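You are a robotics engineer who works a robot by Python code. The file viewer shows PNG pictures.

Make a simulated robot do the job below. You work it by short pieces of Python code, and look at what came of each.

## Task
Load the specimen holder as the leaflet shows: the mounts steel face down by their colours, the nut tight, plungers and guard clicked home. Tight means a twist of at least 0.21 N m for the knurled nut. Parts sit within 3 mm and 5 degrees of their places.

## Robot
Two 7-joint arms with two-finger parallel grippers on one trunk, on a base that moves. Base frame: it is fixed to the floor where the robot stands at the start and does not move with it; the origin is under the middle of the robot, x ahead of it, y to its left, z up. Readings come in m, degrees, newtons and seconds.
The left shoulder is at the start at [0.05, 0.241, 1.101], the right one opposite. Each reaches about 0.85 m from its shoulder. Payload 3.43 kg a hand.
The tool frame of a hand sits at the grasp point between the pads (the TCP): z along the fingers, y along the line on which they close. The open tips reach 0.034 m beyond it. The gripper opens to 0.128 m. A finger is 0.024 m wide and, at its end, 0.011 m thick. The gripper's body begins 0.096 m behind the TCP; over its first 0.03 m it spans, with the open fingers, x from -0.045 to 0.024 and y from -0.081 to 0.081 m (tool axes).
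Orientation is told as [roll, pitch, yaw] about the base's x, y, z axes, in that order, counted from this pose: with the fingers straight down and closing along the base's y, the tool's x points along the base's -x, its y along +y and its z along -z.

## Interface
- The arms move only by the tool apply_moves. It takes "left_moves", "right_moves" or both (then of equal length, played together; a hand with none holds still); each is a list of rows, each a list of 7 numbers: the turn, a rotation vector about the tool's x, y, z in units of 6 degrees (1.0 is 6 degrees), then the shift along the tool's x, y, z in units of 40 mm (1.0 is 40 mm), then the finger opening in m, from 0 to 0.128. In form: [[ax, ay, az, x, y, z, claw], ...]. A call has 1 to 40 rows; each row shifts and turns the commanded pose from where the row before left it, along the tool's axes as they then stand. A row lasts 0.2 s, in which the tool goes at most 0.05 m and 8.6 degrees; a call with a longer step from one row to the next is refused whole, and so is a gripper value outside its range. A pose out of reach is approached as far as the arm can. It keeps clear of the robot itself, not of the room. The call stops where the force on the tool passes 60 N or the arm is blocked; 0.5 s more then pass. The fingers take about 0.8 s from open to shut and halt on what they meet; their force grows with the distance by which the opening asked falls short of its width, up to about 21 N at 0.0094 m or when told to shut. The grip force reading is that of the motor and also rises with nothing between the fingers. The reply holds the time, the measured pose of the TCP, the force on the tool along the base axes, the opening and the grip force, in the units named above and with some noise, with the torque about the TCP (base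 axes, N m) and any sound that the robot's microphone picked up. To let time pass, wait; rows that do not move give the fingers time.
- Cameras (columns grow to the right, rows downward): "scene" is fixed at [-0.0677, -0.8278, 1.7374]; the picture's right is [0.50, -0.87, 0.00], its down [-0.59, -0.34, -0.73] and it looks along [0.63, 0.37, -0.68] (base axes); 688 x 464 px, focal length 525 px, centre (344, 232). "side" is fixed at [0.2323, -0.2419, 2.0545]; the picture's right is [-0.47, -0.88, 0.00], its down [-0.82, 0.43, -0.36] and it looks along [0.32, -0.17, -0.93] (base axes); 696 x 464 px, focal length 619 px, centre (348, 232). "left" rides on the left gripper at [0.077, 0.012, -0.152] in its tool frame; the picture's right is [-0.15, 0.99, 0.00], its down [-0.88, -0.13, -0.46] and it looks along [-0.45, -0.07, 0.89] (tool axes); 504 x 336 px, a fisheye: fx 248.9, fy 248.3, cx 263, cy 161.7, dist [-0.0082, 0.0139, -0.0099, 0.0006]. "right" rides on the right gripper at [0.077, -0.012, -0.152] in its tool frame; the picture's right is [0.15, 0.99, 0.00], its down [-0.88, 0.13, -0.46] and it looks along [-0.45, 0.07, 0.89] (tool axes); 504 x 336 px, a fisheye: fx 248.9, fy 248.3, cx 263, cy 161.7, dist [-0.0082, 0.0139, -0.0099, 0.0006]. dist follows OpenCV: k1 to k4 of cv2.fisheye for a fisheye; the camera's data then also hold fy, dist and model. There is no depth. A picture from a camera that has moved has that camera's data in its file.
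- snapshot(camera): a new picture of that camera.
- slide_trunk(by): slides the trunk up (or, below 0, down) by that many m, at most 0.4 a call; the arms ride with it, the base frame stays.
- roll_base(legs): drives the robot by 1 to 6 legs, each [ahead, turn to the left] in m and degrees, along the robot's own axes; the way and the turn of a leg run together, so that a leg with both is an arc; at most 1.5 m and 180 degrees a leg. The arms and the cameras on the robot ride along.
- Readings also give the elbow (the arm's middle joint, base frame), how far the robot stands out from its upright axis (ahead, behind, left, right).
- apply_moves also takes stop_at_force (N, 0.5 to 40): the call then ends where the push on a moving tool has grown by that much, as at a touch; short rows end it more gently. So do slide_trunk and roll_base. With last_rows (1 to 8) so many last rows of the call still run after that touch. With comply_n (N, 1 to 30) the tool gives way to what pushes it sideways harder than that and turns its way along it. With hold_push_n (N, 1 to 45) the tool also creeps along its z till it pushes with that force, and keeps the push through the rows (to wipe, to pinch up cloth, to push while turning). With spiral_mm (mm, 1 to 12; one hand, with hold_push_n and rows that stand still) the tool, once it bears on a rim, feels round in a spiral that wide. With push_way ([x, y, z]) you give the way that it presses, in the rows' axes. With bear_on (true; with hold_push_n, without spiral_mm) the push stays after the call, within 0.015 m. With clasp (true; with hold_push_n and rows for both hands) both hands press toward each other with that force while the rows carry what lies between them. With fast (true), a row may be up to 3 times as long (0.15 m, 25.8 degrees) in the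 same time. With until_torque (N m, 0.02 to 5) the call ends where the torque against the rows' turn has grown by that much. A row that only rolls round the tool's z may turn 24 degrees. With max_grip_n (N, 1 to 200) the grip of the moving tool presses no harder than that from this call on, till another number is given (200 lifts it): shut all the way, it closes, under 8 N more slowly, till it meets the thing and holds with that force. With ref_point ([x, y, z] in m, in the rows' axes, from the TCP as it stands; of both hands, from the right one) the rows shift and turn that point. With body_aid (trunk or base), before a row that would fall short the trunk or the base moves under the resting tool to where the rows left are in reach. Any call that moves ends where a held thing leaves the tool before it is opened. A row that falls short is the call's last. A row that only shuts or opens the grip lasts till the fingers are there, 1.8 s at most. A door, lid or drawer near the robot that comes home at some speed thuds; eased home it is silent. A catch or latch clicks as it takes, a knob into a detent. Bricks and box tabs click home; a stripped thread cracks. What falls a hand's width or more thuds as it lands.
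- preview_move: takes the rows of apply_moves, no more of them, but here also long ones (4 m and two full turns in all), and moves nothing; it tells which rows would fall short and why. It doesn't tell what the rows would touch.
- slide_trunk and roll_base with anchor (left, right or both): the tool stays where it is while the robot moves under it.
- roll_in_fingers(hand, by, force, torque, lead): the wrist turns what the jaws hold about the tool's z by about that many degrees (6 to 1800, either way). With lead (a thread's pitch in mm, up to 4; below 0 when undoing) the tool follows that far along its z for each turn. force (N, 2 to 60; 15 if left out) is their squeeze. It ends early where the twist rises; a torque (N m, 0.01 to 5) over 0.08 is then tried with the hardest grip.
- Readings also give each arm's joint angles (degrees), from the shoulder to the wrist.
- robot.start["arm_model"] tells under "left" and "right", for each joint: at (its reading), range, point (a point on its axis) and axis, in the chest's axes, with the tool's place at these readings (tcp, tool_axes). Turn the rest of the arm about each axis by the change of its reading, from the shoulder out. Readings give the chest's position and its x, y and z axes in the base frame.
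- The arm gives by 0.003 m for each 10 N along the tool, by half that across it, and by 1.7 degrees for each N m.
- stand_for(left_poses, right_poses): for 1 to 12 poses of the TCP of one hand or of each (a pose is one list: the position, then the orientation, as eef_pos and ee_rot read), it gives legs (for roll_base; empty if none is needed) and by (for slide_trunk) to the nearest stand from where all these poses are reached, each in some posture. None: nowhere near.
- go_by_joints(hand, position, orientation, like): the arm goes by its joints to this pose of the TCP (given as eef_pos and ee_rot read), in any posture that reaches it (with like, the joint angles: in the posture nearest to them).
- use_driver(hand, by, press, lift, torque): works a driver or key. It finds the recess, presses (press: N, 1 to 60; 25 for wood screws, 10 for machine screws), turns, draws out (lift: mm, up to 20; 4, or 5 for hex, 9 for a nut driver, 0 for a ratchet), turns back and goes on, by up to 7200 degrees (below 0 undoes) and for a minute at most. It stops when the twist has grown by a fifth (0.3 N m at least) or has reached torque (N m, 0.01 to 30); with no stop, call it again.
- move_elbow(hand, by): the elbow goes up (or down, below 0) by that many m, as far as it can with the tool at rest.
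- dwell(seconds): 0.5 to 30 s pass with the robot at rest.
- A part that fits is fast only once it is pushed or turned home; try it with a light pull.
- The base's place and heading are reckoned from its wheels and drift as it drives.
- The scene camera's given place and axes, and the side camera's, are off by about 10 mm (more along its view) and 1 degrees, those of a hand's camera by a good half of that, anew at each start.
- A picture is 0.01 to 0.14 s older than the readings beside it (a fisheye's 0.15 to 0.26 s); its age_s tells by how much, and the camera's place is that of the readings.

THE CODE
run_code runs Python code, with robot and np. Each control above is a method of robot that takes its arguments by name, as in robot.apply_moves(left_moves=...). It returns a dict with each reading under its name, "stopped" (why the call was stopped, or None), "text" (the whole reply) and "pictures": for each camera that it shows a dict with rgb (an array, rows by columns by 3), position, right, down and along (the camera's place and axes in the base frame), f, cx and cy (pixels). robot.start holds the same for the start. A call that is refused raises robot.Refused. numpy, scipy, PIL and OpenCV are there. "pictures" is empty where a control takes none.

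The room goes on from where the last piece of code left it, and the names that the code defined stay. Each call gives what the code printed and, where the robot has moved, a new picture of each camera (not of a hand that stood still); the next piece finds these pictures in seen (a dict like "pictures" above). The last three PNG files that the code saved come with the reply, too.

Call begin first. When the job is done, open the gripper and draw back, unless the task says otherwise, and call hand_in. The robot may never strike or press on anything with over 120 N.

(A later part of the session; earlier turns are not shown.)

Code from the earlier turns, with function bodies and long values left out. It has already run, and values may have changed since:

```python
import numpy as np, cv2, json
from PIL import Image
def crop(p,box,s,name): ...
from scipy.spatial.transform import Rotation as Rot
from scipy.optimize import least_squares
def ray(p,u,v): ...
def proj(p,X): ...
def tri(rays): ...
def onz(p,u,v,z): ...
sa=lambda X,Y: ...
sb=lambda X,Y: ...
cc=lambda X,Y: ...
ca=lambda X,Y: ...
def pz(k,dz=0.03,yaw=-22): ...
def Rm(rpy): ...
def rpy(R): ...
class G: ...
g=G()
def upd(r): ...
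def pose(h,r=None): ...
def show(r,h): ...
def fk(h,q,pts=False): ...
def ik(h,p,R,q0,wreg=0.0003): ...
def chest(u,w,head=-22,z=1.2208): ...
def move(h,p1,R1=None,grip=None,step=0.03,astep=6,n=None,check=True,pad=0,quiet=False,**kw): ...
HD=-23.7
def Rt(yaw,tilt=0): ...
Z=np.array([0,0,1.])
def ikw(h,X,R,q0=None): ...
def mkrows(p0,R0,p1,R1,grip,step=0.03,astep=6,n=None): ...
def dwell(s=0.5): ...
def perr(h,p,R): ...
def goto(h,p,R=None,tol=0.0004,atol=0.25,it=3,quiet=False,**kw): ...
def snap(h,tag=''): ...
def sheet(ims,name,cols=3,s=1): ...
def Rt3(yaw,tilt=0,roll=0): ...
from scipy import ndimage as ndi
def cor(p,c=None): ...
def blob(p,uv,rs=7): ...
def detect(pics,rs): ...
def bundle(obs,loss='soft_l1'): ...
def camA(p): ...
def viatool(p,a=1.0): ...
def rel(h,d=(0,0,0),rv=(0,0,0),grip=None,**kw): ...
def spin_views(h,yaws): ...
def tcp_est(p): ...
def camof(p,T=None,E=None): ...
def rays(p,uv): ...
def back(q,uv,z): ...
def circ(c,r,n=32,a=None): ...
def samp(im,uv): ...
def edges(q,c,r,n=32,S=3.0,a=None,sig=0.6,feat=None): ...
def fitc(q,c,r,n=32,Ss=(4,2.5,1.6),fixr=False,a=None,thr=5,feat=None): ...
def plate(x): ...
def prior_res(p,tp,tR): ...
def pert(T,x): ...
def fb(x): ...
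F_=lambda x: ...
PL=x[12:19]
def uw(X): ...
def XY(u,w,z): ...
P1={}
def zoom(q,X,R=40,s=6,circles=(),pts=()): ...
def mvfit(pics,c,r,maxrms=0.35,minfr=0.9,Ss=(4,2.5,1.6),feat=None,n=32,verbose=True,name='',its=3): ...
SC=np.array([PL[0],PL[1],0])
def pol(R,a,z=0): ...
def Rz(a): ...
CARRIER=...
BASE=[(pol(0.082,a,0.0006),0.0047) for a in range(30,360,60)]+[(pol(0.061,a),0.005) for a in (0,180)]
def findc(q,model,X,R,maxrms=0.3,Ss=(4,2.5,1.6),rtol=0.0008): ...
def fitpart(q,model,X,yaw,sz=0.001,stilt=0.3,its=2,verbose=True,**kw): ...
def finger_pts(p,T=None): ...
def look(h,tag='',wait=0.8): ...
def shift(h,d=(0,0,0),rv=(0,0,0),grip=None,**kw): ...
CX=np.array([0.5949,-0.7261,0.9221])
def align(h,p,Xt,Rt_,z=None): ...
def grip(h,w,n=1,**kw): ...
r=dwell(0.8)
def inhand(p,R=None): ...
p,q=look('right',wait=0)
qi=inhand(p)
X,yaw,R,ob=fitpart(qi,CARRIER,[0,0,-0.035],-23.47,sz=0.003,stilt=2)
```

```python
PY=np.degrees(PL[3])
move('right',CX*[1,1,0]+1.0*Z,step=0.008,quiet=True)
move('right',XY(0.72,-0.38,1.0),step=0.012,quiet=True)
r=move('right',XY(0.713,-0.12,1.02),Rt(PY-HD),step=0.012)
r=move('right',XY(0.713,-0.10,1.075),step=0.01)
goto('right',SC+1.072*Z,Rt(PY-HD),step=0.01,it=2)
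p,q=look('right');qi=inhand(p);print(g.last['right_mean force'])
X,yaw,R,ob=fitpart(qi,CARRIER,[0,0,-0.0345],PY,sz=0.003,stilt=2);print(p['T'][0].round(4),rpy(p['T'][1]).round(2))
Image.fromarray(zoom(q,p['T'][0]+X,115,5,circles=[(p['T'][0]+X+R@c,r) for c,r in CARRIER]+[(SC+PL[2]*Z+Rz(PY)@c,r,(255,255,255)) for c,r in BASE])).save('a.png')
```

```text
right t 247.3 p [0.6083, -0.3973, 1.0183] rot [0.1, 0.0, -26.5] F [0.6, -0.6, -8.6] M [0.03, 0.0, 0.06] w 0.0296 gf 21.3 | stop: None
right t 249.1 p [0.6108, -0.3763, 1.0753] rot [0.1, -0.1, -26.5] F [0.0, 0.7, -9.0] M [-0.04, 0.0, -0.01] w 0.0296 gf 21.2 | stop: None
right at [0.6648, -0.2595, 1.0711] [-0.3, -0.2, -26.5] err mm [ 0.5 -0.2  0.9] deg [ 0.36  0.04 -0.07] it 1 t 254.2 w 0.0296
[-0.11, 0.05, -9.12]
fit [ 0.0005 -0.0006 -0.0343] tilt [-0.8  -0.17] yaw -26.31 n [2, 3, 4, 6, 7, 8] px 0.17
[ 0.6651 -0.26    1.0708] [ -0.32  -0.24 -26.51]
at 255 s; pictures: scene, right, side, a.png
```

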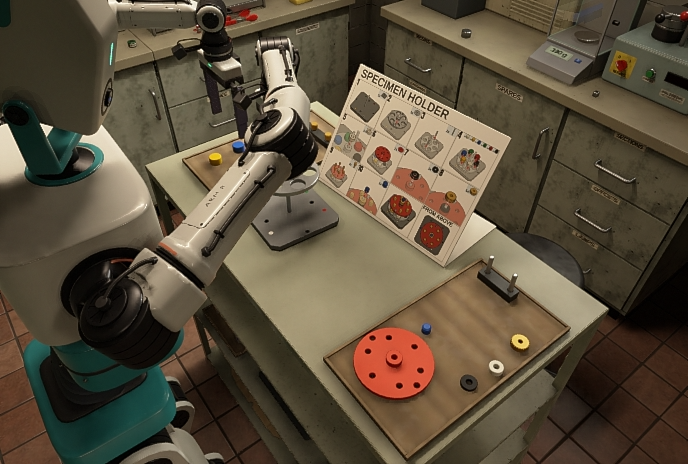

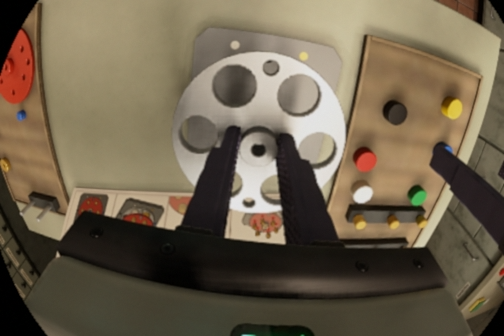

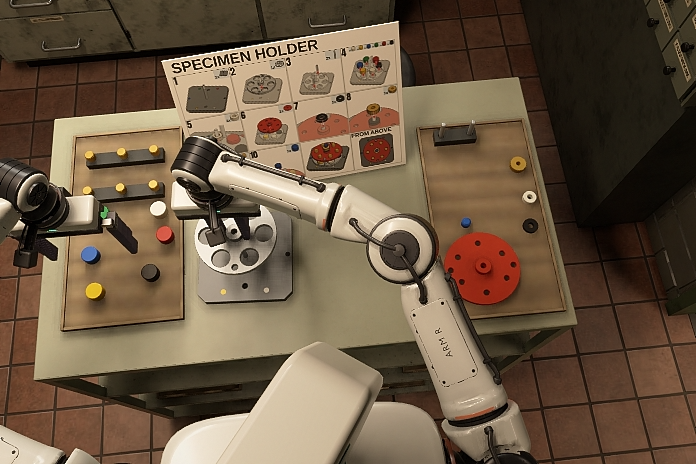

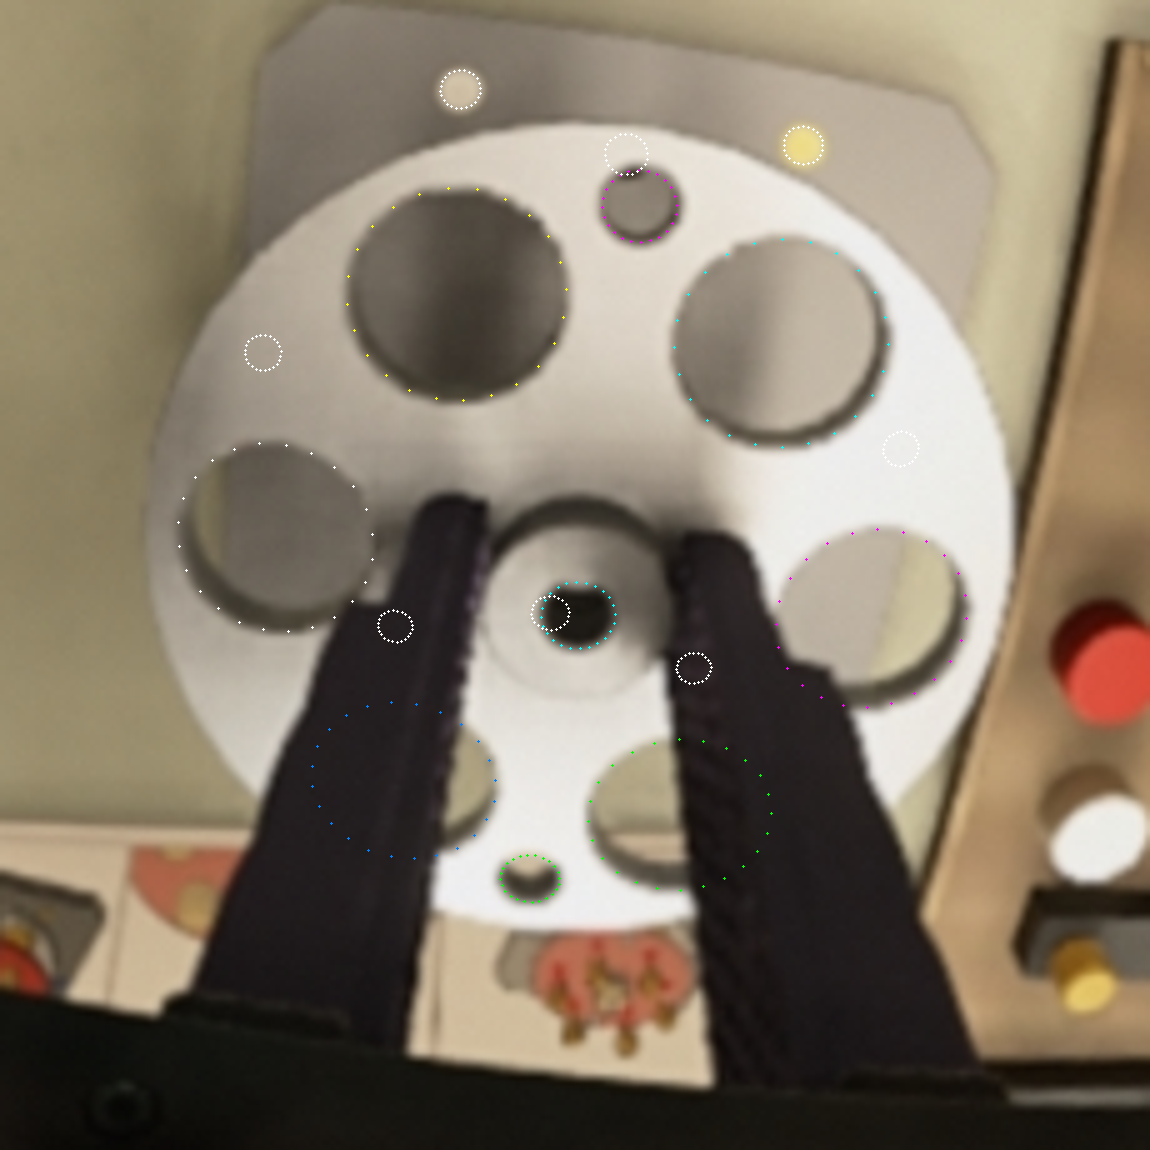

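```python
WORLD=[(SC+PL[2]*Z+Rz(PY)@c,r) for c,r in BASE]
def localize(p,world=None,verbose=True,**kw):
    world=WORLD if world is None else world
    T0=tcp_est(p);p['T']=T0
    for it in range(2):
        ob=findc(camof(p),world,np.zeros(3),np.eye(3),**kw)
        if not ob: print('no landmarks');return p['T']
        C=np.array([world[j][0] for j,b in ob]);B=np.array([b for j,b in ob])
        def f(x):
            T=pert(T0,x);return np.r_[((proj(camof(p,T),C)-B)/0.12).ravel(),prior_res(p,*T)]
        s=least_squares(f,np.zeros(6),x_scale=0.001,loss='soft_l1',f_scale=2);p['T']=pert(T0,s.x)
    if verbose: print('loc',p['T'][0].round(4),rpy(p['T'][1]).round(2),'d mm',(s.x[:3]*1000).round(2),'n',[j for j,b in ob],'px',round(np.sqrt(np.mean(s.fun[:2*len(ob)]**2))*0.12,2))
    return p['T']
def mf(h,s=0.6):
    r=dwell(s);return np.array(r[h+'_mean force'])
localize(p)
# carrier bore, in the hand: about (0.0004,-0.0004) from the TCP
off=np.array([0.0004,-0.0004,0])
align('right',p,SC-off,Rt(PY-HD),z=1.062)
p,q=look('right');localize(p)
align('right',p,SC-off,Rt(PY-HD));print(mf('right'))
r=shift('right',(0,0,-0.025),n=12,stop_at_force=4,quiet=False);print(mf('right'))
p,q=look('right',wait=0);localize(p)
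X,yaw,R,ob=fitpart(inhand(p),CARRIER,[0,0,-0.0345],PY,sz=0.003,stilt=2)
```

```text
loc [ 0.6649 -0.2599  1.0708] [ -0.32  -0.23 -26.5 ] d mm [-0.18  0.07 -0.01] n [2, 3] px 0.02
align [ 0.01  0.66 -8.75] [ 0.39  0.06 -0.07]
loc [ 0.6641 -0.2596  1.0633] [ -0.08   0.16 -26.49] d mm [0.04 0.06 0.07] n [3] px 0.01
align [0.82 0.31 0.  ] [-0.   -0.17 -0.08]
[-0.08  0.16 -9.57]
right t 260.4 p [0.6651, -0.2615, 1.038] rot [0.3, -0.1, -26.6] F [0.5, -0.6, -9.0] M [0.04, 0.04, 0.02] w 0.0296 gf 21.0 | stop: None
[-0.27 -0.09 -9.4 ]
loc [ 0.6648 -0.2604  1.0376] [  0.36  -0.04 -26.56] d mm [-0.04  1.05 -0.36] n [2, 3] px 0.13
fit [ 0.0007 -0.0001 -0.0347] tilt [-0.79 -0.06] yaw -26.37 n [2, 3, 4, 6, 7] px 0.17
at 261 s; pictures: scene, right, side
```

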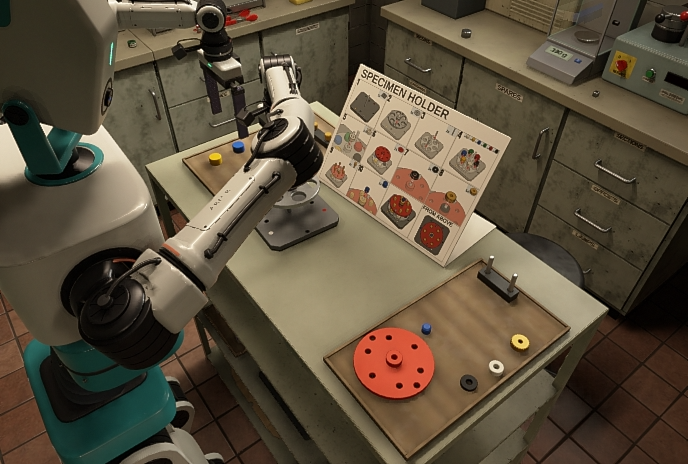

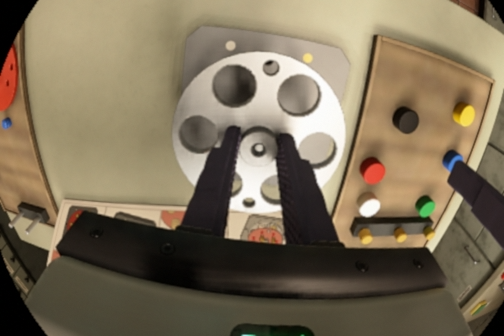

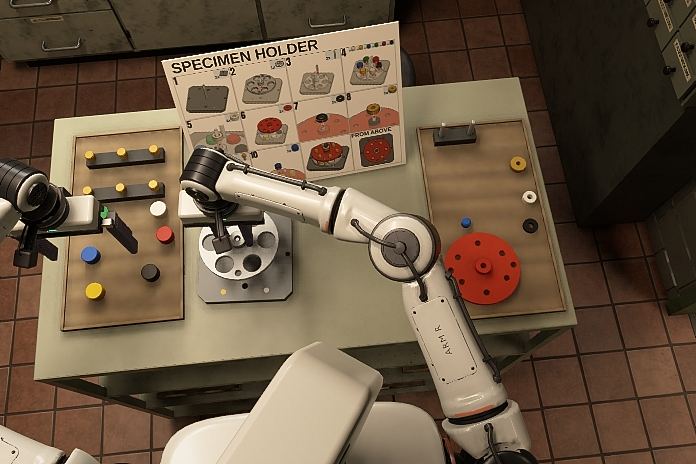

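```python
off=np.array([0.0005,-0.0002,0])
align('right',p,SC-off,Rt(PY-HD));print(mf('right'))
r=shift('right',(0,0,-0.03),n=15,stop_at_force=5,quiet=False);print(mf('right'))
if not r['stopped']:
    p,q=look('right',wait=0);localize(p)
    r=shift('right',(0,0,0.972-p['T'][0][2]),n=15,stop_at_force=5,quiet=False);print(mf('right'))
p,q=look('right',wait=0);localize(p);q=camof(p)
X,yaw,R,ob=fitpart(q,CARRIER,p['T'][0]+[0,0,-0.0345],PY,sz=0.003,stilt=2);print(PY,SC)
Image.fromarray(zoom(q,X,115,5,circles=[(X+R@c,r) for c,r in CARRIER]+[(c,r,(255,255,255)) for c,r in WORLD])).save('a.png')
```

```text
align [0.02 0.9  0.  ] [-0.3   0.2  -0.01]
[ 0.26  0.11 -9.28]
right t 265.6 p [0.6651, -0.2594, 1.0089] rot [-0.5, -0.1, -26.5] F [-0.2, -1.0, -9.2] M [0.01, 0.01, 0.02] w 0.0296 gf 21.0 | stop: None
[ 0.12 -0.38 -9.55]
loc [ 0.6651 -0.2588  1.0075] [ -0.45  -0.09 -26.55] d mm [ 0.4   1.03 -0.53] n [2, 3] px 0.05
right t 269.6 p [0.6642, -0.2593, 0.9712] rot [-0.4, -0.2, -26.5] F [0.7, -0.3, -8.9] M [0.01, 0.03, -0.01] w 0.0296 gf 21.2 | stop: None
[ 1.27 -0.49 -8.76]
loc [ 0.6648 -0.259   0.9711] [ -0.35  -0.2  -26.51] d mm [0.73 0.06 0.03] n [2, 3, 4] px 0.06
fit [ 0.6651 -0.2597  0.9363] tilt [-2.05  0.36] yaw -26.59 n [2, 3, 7] px 0.04
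-26.570398708100903 [ 0.66529061 -0.25969076  0.        ]
at 270 s; pictures: scene, right, side, a.png
```

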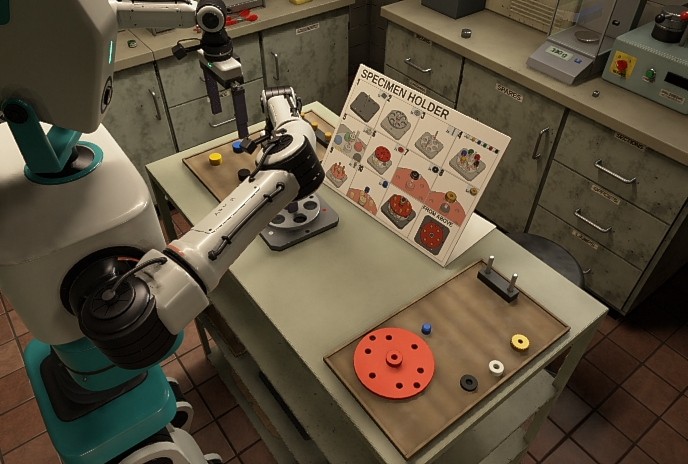

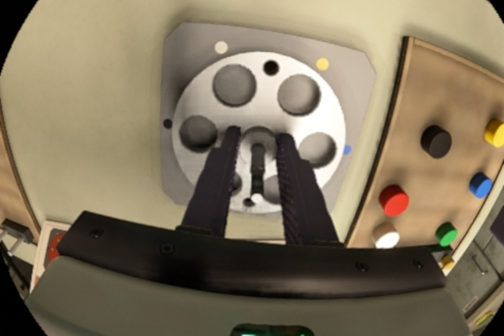

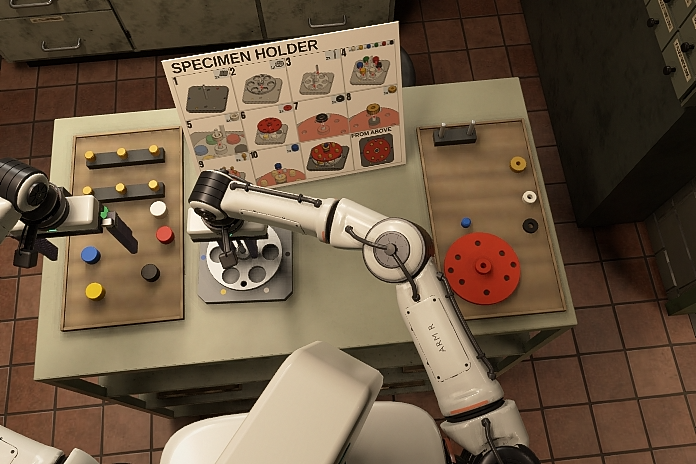

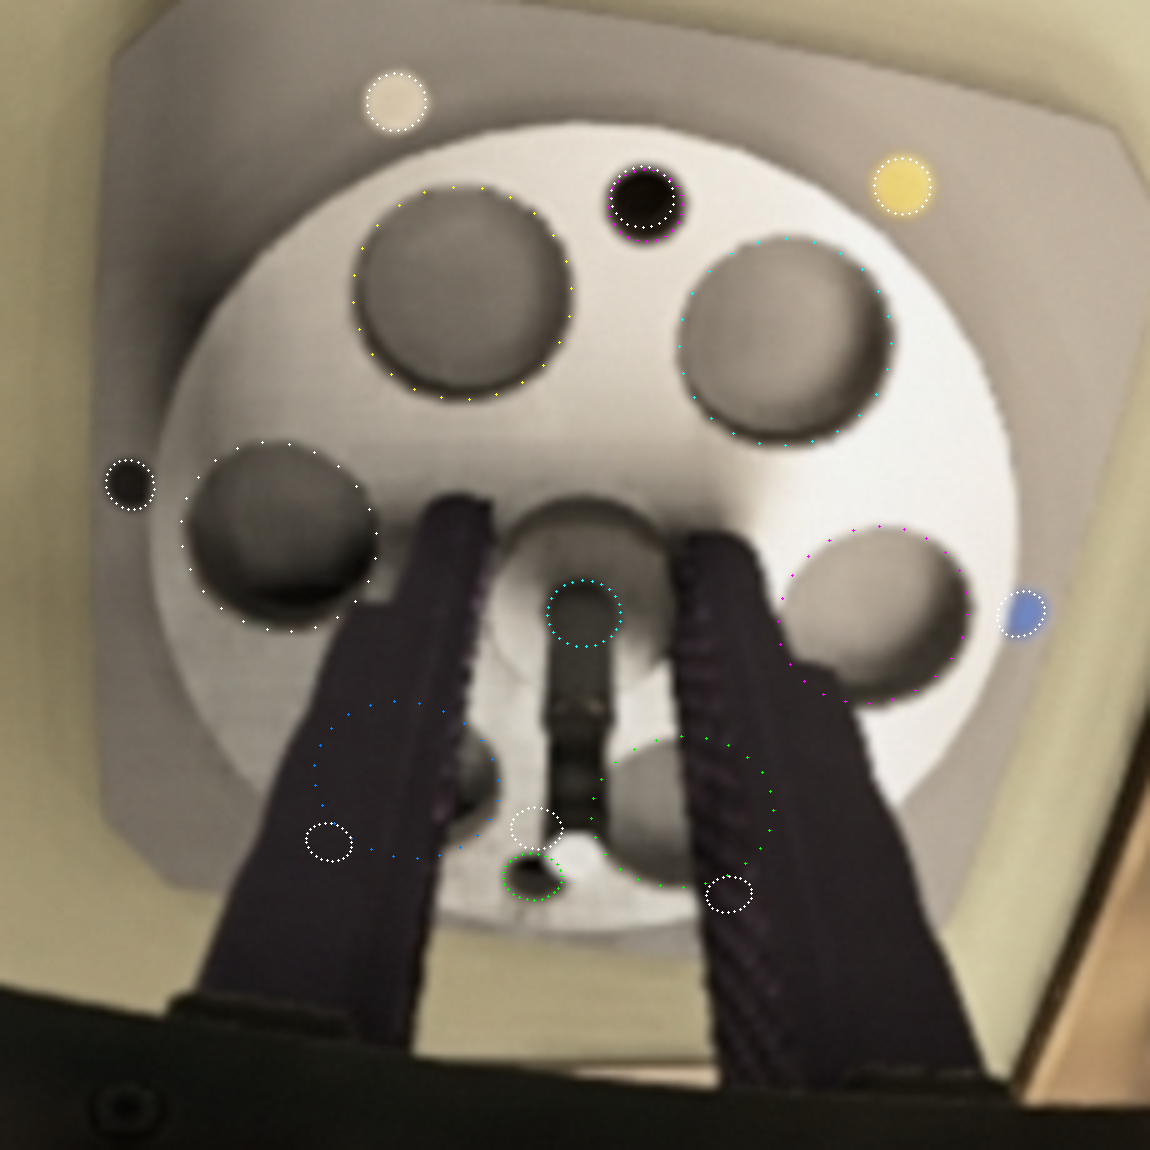

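```python
shift('right',(0.0003,-0.0002,0),(0.35,0.15,0),check=False)
r=shift('right',(0,0,-0.010),n=10,stop_at_force=9,quiet=False);F=mf('right');print(F)
for i in range(4):
    if F[2]>-2: break
    shift('right',(0,0,-0.0008),check=False);F=mf('right');print(F,g.last['right_eef_pos'])
grip('right',0.046);print(mf('right'))
shift('right',(0,0,0.025),step=0.006);grip('right',0.128)
shift('right',(0,0,0.012),(0,0,20),step=0.006)
p,q=look('right');localize(p,WORLD[:6]);q=camof(p)
X,yaw,R,ob=fitpart(q,CARRIER[:8],SC+0.9307*Z,PY,sz=0.003,stilt=0.3);print(PY,SC)
Image.fromarray(zoom(q,X,115,5,circles=[(X+R@c,r) for c,r in CARRIER]+[(c,r,(255,255,255)) for c,r in WORLD])).save('a.png')
```

```text
right t 273.5 p [0.6658, -0.2596, 0.965] rot [-0.1, 0.3, -26.4] F [-0.5, -0.8, -8.0] M [0.1, 0.03, 0.05] w 0.0296 gf 21.1 | stop: stopped in row 10 (right hand): the force on the tool changed by as much as was asked; the commanded pose now lies on the row's line, as far along as the tool got
[-0.65  0.13 -8.21]
[ 1.   -0.19 -5.7 ] [0.6654, -0.2595, 0.965]
[ 1.38 -0.43 -5.38] [0.6654, -0.2595, 0.965]
[ 2.77  1.03 -2.82] [0.6654, -0.2595, 0.965]
[-0.09  0.24  0.07] [0.6654, -0.2595, 0.965]
[-0.16 -0.26  2.55]
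loc [ 0.6657 -0.2603  0.9961] [-0.09  0.16 -6.93] d mm [ 0.25  0.33 -0.06] n [2, 3, 4, 5] px 0.02
fit [ 0.6655 -0.2595  0.9295] tilt [-0.23 -0.1 ] yaw -26.33 n [0, 1, 2, 3, 4, 5, 6, 7] px 0.13
-26.570398708100903 [ 0.66529061 -0.25969076  0.        ]
at 285 s; pictures: scene, right, side, a.png
```

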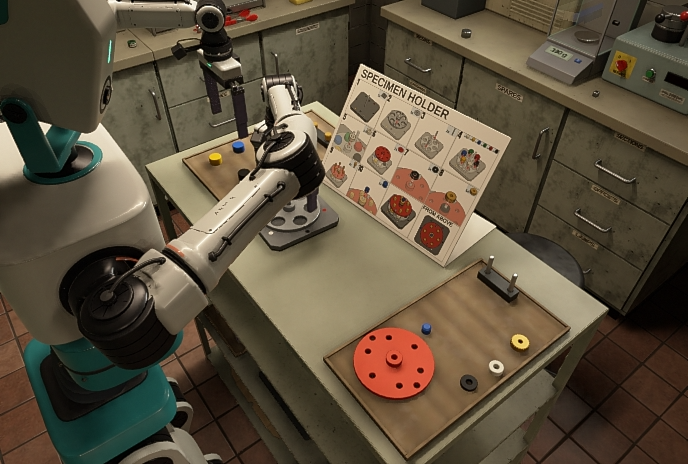

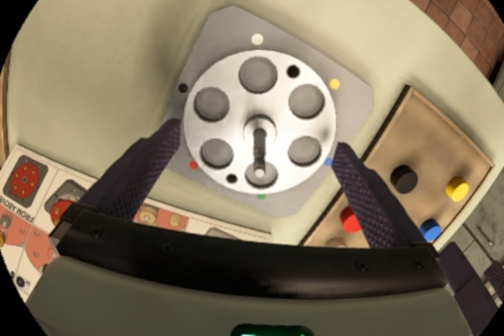

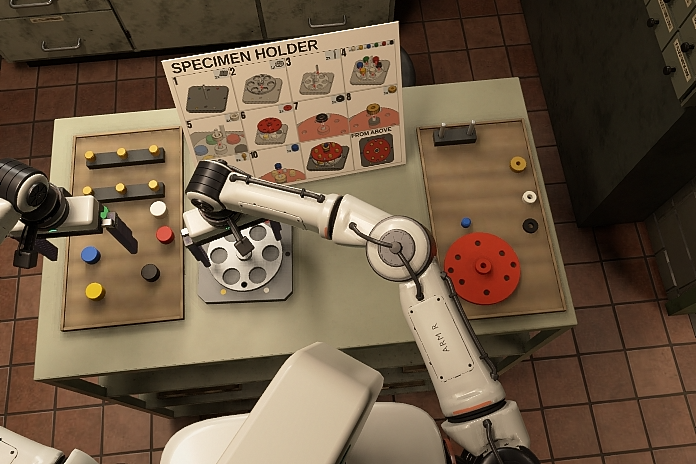

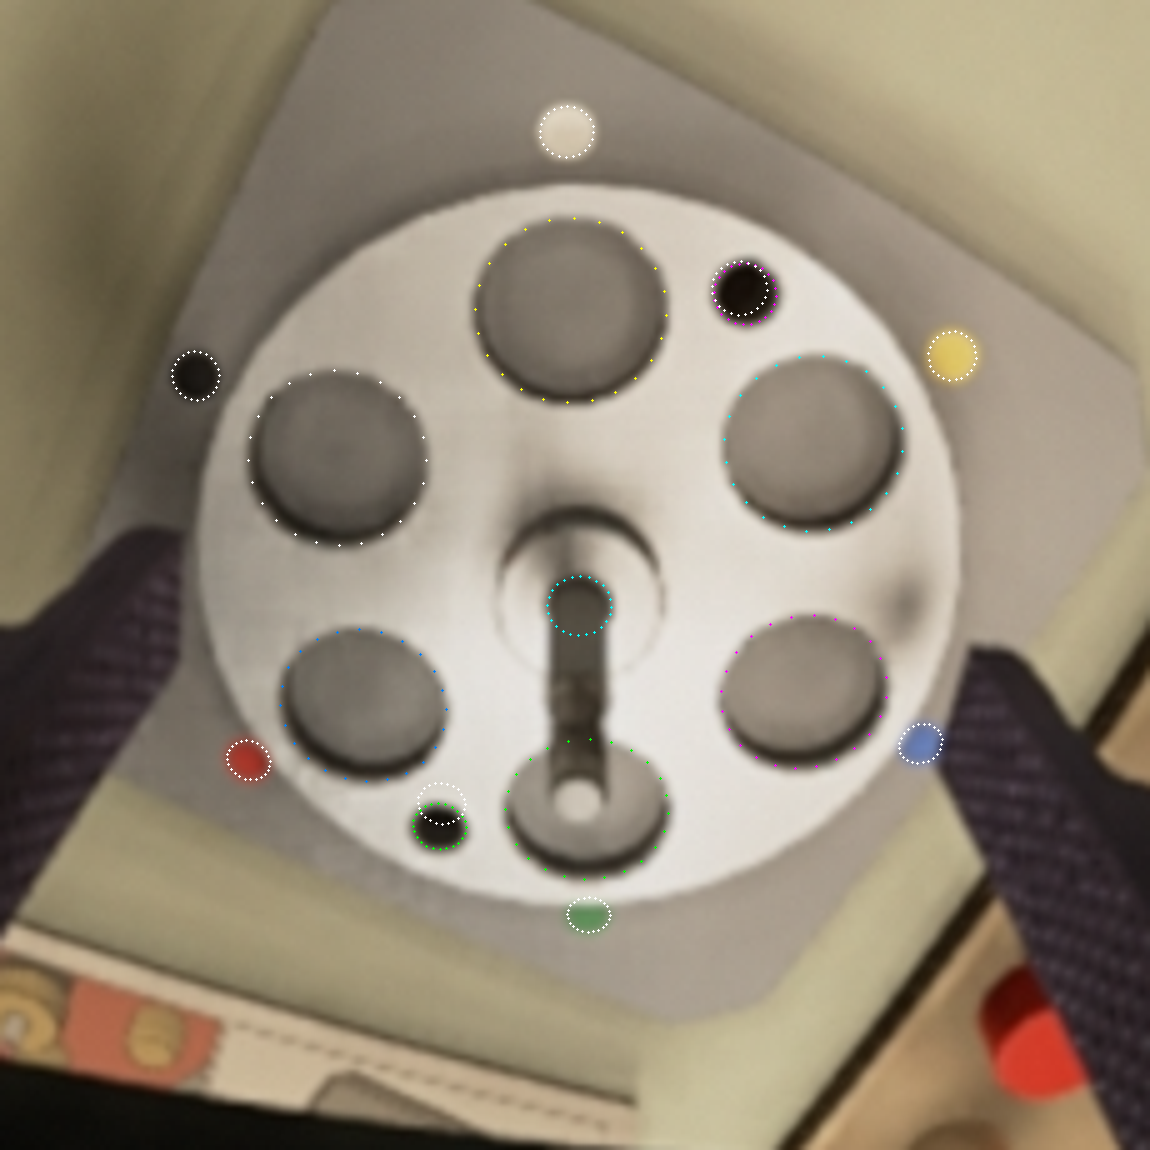

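```python
CAR=(X.copy(),yaw)
WORLD=WORLD[:6]+[(X*[1,1,0]+0.9295*Z+Rz(yaw)@c,r) for c,r in CARRIER[:8]]
shift('right',(0,0,0.075))
move('right',XY(0.74,-0.33,1.07),Rt(0,10),quiet=True)
pv=[]
for u,w,z,y,t in ((0.90,-0.41,1.03,0,17),(0.90,-0.40,1.03,40,22),(0.90,-0.43,1.03,-40,22),(0.91,-0.414,1.02,0,35)):
    try:
        goto('right',XY(u,w,z),Rt(y,t),it=1,quiet=True);pv.append(look('right','pins')[0])
    except RuntimeError as e: print(u,w,e)
sheet([zoom(camof(p),XY(0.9345,-0.414,0.955),70,5) for p in pv],'a.png',2)
```

```text
at 304 s; pictures: scene, right, side, a.png
```

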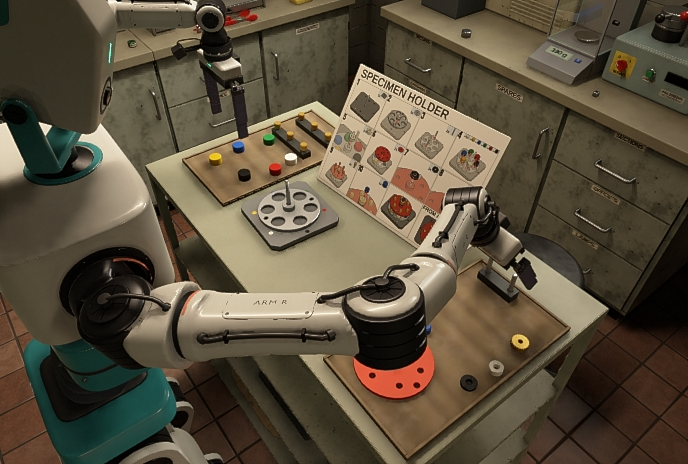

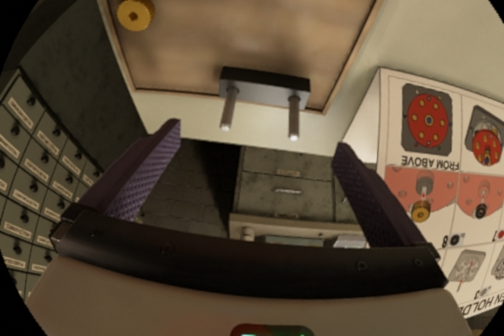

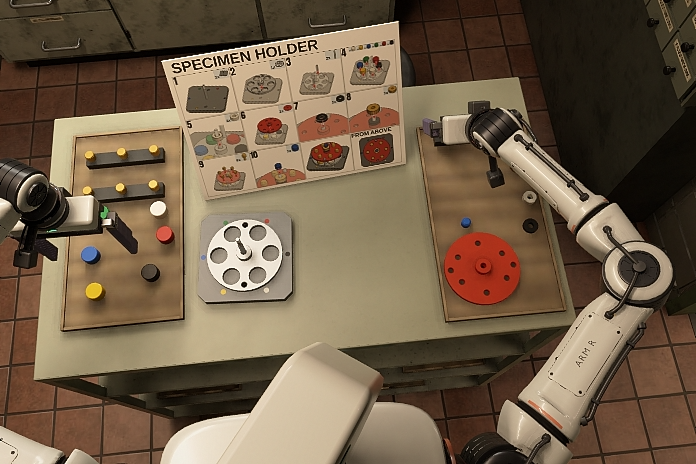

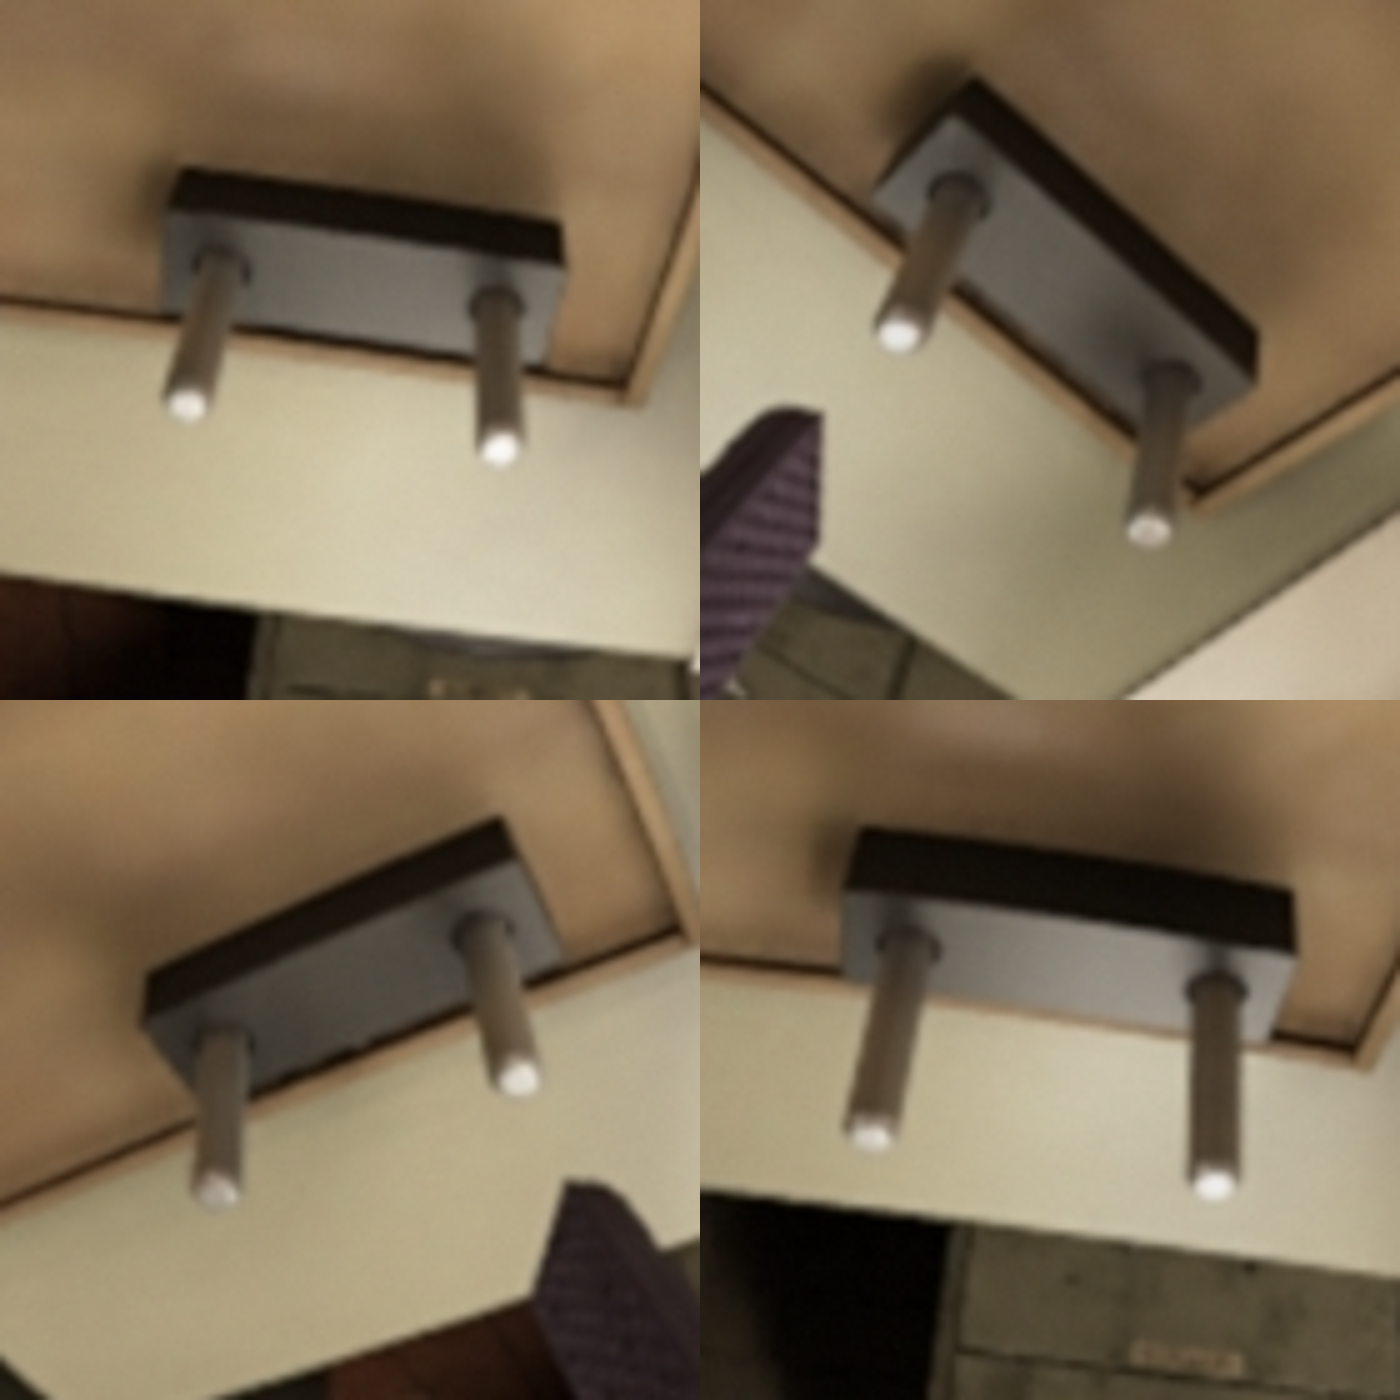

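```python
def unz(q,X,R,s,xy):
    uv=proj(q,X) if len(X)==3 else np.array(X);x0,y0=int(uv[0])-R,int(uv[1])-R
    return (np.array(xy,float)%(2*R*s)+0.5)/s-0.5+[x0,y0]
Xc=XY(0.9345,-0.414,0.955)
cl={'p2top':[(188,405),(898,335),(217,1190),(871,1135)],'p1top':[(499,448),(1149,529),(518,1078),(1214,1185)],
'p2foot':[(221,269),(960,198),(225,1046),(909,946)],'p1foot':[(497,306),(1171,383),(483,934),(1218,991)],
'rackfoot':[(184,169),(974,79),(147,973),(861,829)]}
for k,v in cl.items():
    X,e=tri([ray(camof(p),*unz(camof(p),Xc,70,5,xy)) for p,xy in zip(pv,v)]);P1[k]=X;print(k,X.round(4),uw(X),np.round(np.array(e)*1000,1))
for k in ('p1top','p2top'):
    for t in (10,12,15,17,20):
        R=Rt(0,t);X=P1[k]-0.014*Z-R[:,2]*0.022
        print(k,t,[(lambda a:(a[0].round(0)[3],round(a[1],4)))(ikw('right',X+dz*Z,R)) for dz in (0,0.05)])
```

```text
p2top [ 0.6779 -0.783   0.9775] [ 0.9354 -0.4445  0.9775] [0.3 0.9 0.4 0.3]
p1top [ 0.7017 -0.7279  0.9779] [ 0.9351 -0.3844  0.9779] [0.7 0.3 0.2 0.5]
p2foot [ 0.6779 -0.7833  0.9319] [ 0.9355 -0.4447  0.9319] [0.6 0.4 0.9 0.5]
p1foot [ 0.7016 -0.7275  0.9324] [ 0.9348 -0.3841  0.9324] [1.  1.  0.5 0.6]
rackfoot [ 0.6609 -0.7897  0.9133] [ 0.9225 -0.4574  0.9133] [0.5 0.9 0.3 0.3]
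p1top 10 [(np.float64(14.0), np.float64(0.0)), (np.float64(8.0), np.float64(0.0006))]
p1top 12 [(np.float64(28.0), np.float64(0.0)), (np.float64(26.0), np.float64(0.0))]
p1top 15 [(np.float64(39.0), np.float64(0.0)), (np.float64(38.0), np.float64(0.0))]
p1top 17 [(np.float64(44.0), np.float64(0.0)), (np.float64(44.0), np.float64(0.0))]
p1top 20 [(np.float64(51.0), np.float64(0.0)), (np.float64(51.0), np.float64(0.0))]
p2top 10 [(np.float64(8.0), np.float64(0.0054)), (np.float64(8.0), np.float64(0.0065))]
p2top 12 [(np.float64(12.0), np.float64(0.0)), (np.float64(8.0), np.float64(0.0008))]
p2top 15 [(np.float64(31.0), np.float64(0.0)), (np.float64(30.0), np.float64(0.0))]
p2top 17 [(np.float64(38.0), np.float64(0.0)), (np.float64(37.0), np.float64(0.0))]
p2top 20 [(np.float64(46.0), np.float64(0.0)), (np.float64(46.0), np.float64(0.0))]
at 304 s; pictures: none, as the robot has not moved
```

```python
def cylobs(q,A,B,r,n=8,S=3.0,thr=6):
    "centre-line pixels of a cylinder near the axis A-B; returns (fraction, pixel, normal, width mm)"
    im=ndi.gaussian_filter(q['rgb'].astype(float),(0.6,0.6,0));out=[];ax=(B-A)/np.linalg.norm(B-A)
    for t in np.linspace(0,1,n):
        X=A+t*(B-A);side=np.cross(ax,X-q['position']);side/=np.linalg.norm(side)
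        c=proj(q,X);T=proj(q,X+ax*0.001)-c;T/=np.linalg.norm(T);N=np.array([T[1],-T[0]]);rp=abs((proj(q,X+side*r)-c)@N)
        s=np.arange(-S,S+.01,0.2);e=[]
        for sg in(-1,1):
            pts=c+(sg*rp+s)[:,None]*N
            G=np.linalg.norm(np.mean([samp(im,pts+0.6*N+k*T)-samp(im,pts-0.6*N+k*T) for k in(-1,0,1)],0),axis=1);k=G.argmax()
            if G[k]<thr or k in(0,len(s)-1): break
            w=np.clip(G-0.75*G[k],0,None)*(np.abs(s-s[k])<1.6);e.append(sg*rp+(w*s).sum()/w.sum())
        if len(e)==2 and abs((e[1]-e[0])/2-rp)<1.0: out.append((t,c+N*np.mean(e),N,(e[1]-e[0])/rp*r*1000))
    return out
def cylfit(qs,A,B,r,spos=0.002,sang=1.0,ranges=None,verbose=True,its=2,**kw):
    A=np.array(A,float);B=np.array(B,float);x=np.zeros(4);L=np.linalg.norm(B-A)
    ab=lambda x:(A+[x[0],x[1],0],B+[x[2],x[3],0])
    for it in range(its):
        a,b=ab(x);obs=[]
        for i,q in enumerate(qs):
            t0,t1=(0,1) if ranges is None else ranges[i]
            obs+=[(q,t0+(t1-t0)*t,c,N,w) for t,c,N,w in cylobs(q,a+t0*(b-a),a+t1*(b-a),r,**kw)]
        def f(x):
            a,b=ab(x);return np.r_[[(proj(q,a+t*(b-a))-c)@N/0.2 for q,t,c,N,w in obs],(x[:2]+x[2:])/2/spos,(x[2:]-x[:2])/L/np.radians(sang)]
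        s=least_squares(f,x,x_scale=0.001,loss='soft_l1',f_scale=1.5);x=s.x
    if verbose: print('cyl d mm',(x*1000).round(2),'n',[sum(o[0] is q for o in obs) for q in qs],'dia',np.round(np.median([o[4] for o in obs]),2) if obs else None,'px',np.round(np.sqrt(np.mean(s.fun[:-4]**2))*0.2,2) if obs else None)
    return ab(x)
PIN=[np.array([0.7017,-0.7277,0.9777]),np.array([0.6779,-0.7831,0.9777])]
for P in PIN: cylfit([camof(p) for p in pv],P-0.008*Z,P-0.036*Z,0.004,sang=3)
RP=Rt(0,16)
def pin_tcp(top,R): return top-0.014*Z-R[:,2]*0.022
def pin_approach(P):
    goto('right',pin_tcp(P,RP)+0.04*Z,RP,it=2,grip=0.032)
    goto('right',pin_tcp(P,RP),RP,it=1,step=0.01)
    p,q=look('right');a,b=cylfit([q],P-0.008*Z,P-0.036*Z,0.004,sang=0.1)
    Image.fromarray(zoom(q,P-0.02*Z,60,8,circles=[(a*[1,1,0]+P[2]*Z,0.004),(a*[1,1,0]+0.932*Z,0.004)],pts=finger_pts(p))).save('a.png')
    return p,a*[1,1,0]+P[2]*Z
p,top=pin_approach(PIN[0])
print(p['T'][1].T@(top-0.014*Z-p['T'][0]))
```

```text
cyl d mm [-0.93  0.08 -0.17 -0.32] n [6, 3, 5, 8] dia 9.26 px 0.56
cyl d mm [-0.51 -0.09 -0.23 -0.14] n [7, 5, 3, 8] dia 9.36 px 0.34
right at [0.696, -0.7243, 1.0232] [0.0, -16.0, -23.9] err mm [ 0.1 -1.   1.6] deg [0.  0.  0.2] it 1 t 307.7 w 0.0317
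right at [0.6969, -0.7284, 0.9855] [-0.1, -15.8, -23.4] err mm [-0.8  3.1 -0.7] deg [ 0.01 -0.22 -0.27] it 0 t 309.9 w 0.0317
cyl d mm [-0.46 -1.59 -0.46 -1.59] n [6] dia 9.35 px 0.82
[0.00086069 0.00053725 0.02242047]
at 311 s; pictures: scene, right, side, a.png
```

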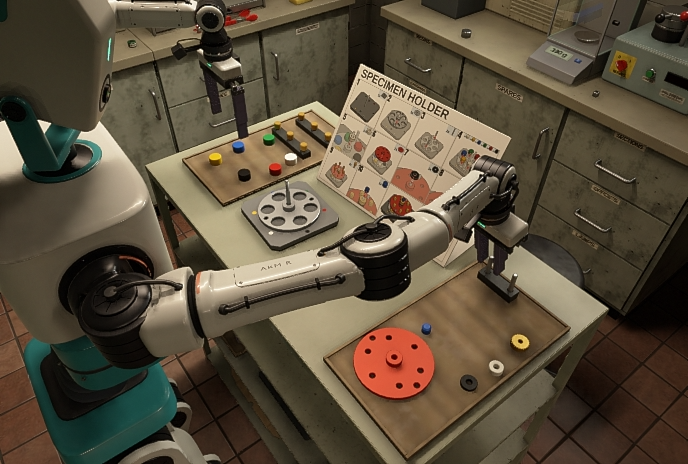

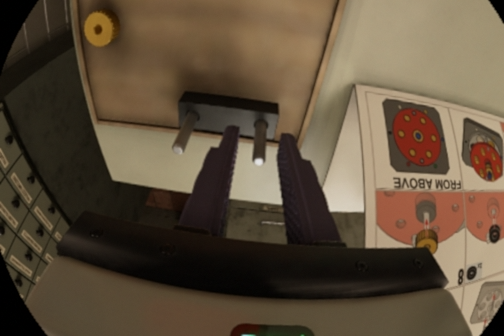

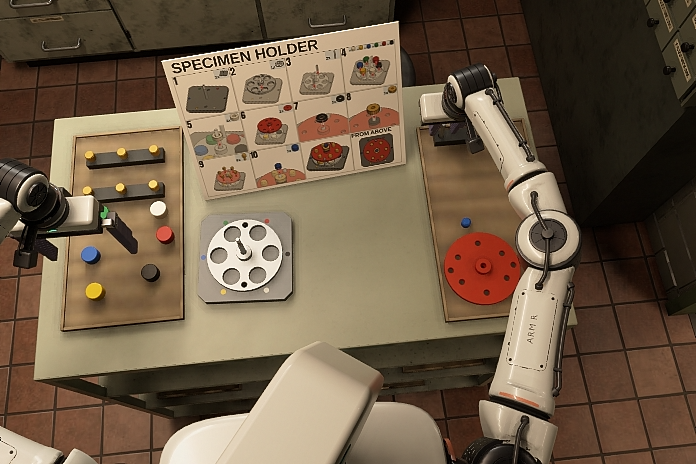

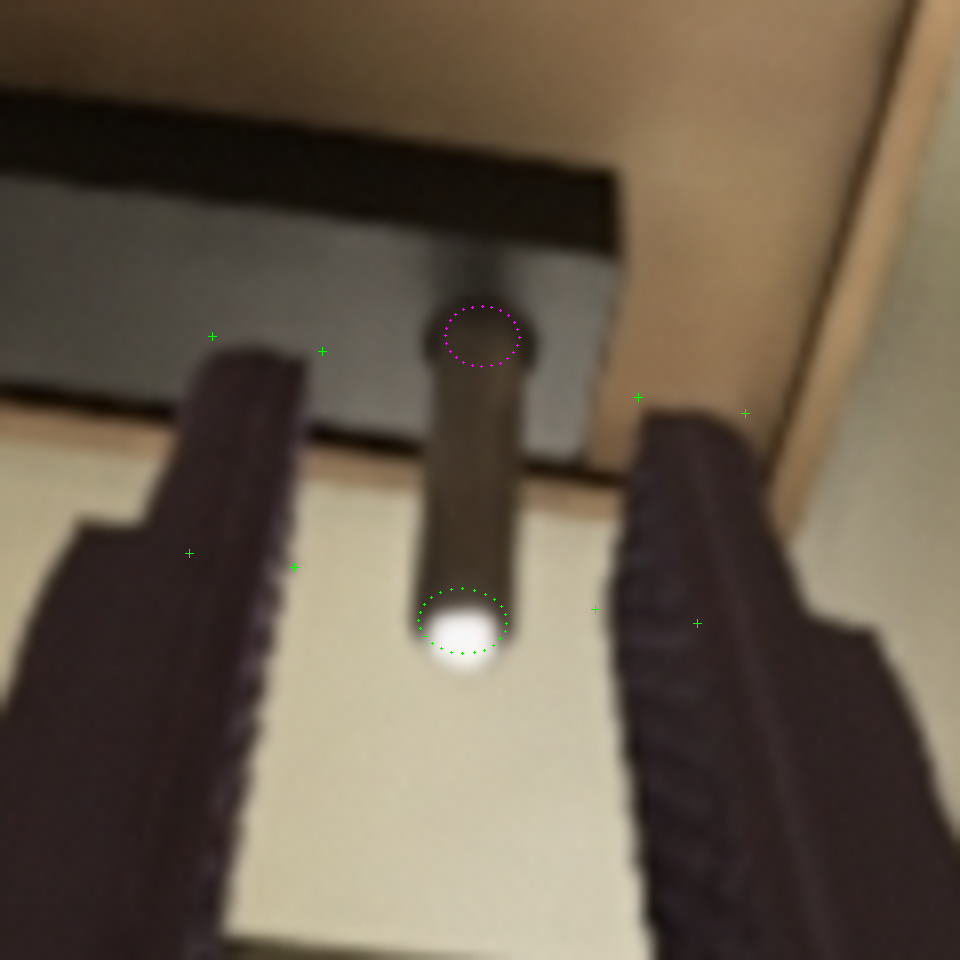

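```python
print(mf('right'))
r=grip('right',0.0);print(mf('right'),g.last['right_grip_width'],g.last['right_gripper_force'])
pg,q=look('right','pin gripped',wait=0)
r=shift('right',(0,0,0.03),n=15,stop_at_force=8,quiet=False);print(mf('right'))
p,q=look('right','pin lifted',wait=0)
sheet([zoom(camof(x),(260,135),50,8) for x in (pg,p)],'a.png',2)
```

```text
[-0.26  0.24  0.07]
[ 0.13  0.01 -0.35] 0.0084 21.3
right t 316.1 p [0.6956, -0.7249, 1.0161] rot [-0.1, -15.8, -23.4] F [0.3, -0.3, -0.3] M [-0.02, -0.01, 0.0] w 0.0084 gf 20.7 | stop: None
[-0.3   0.05 -0.53]
at 317 s; pictures: scene, right, side, a.png
```

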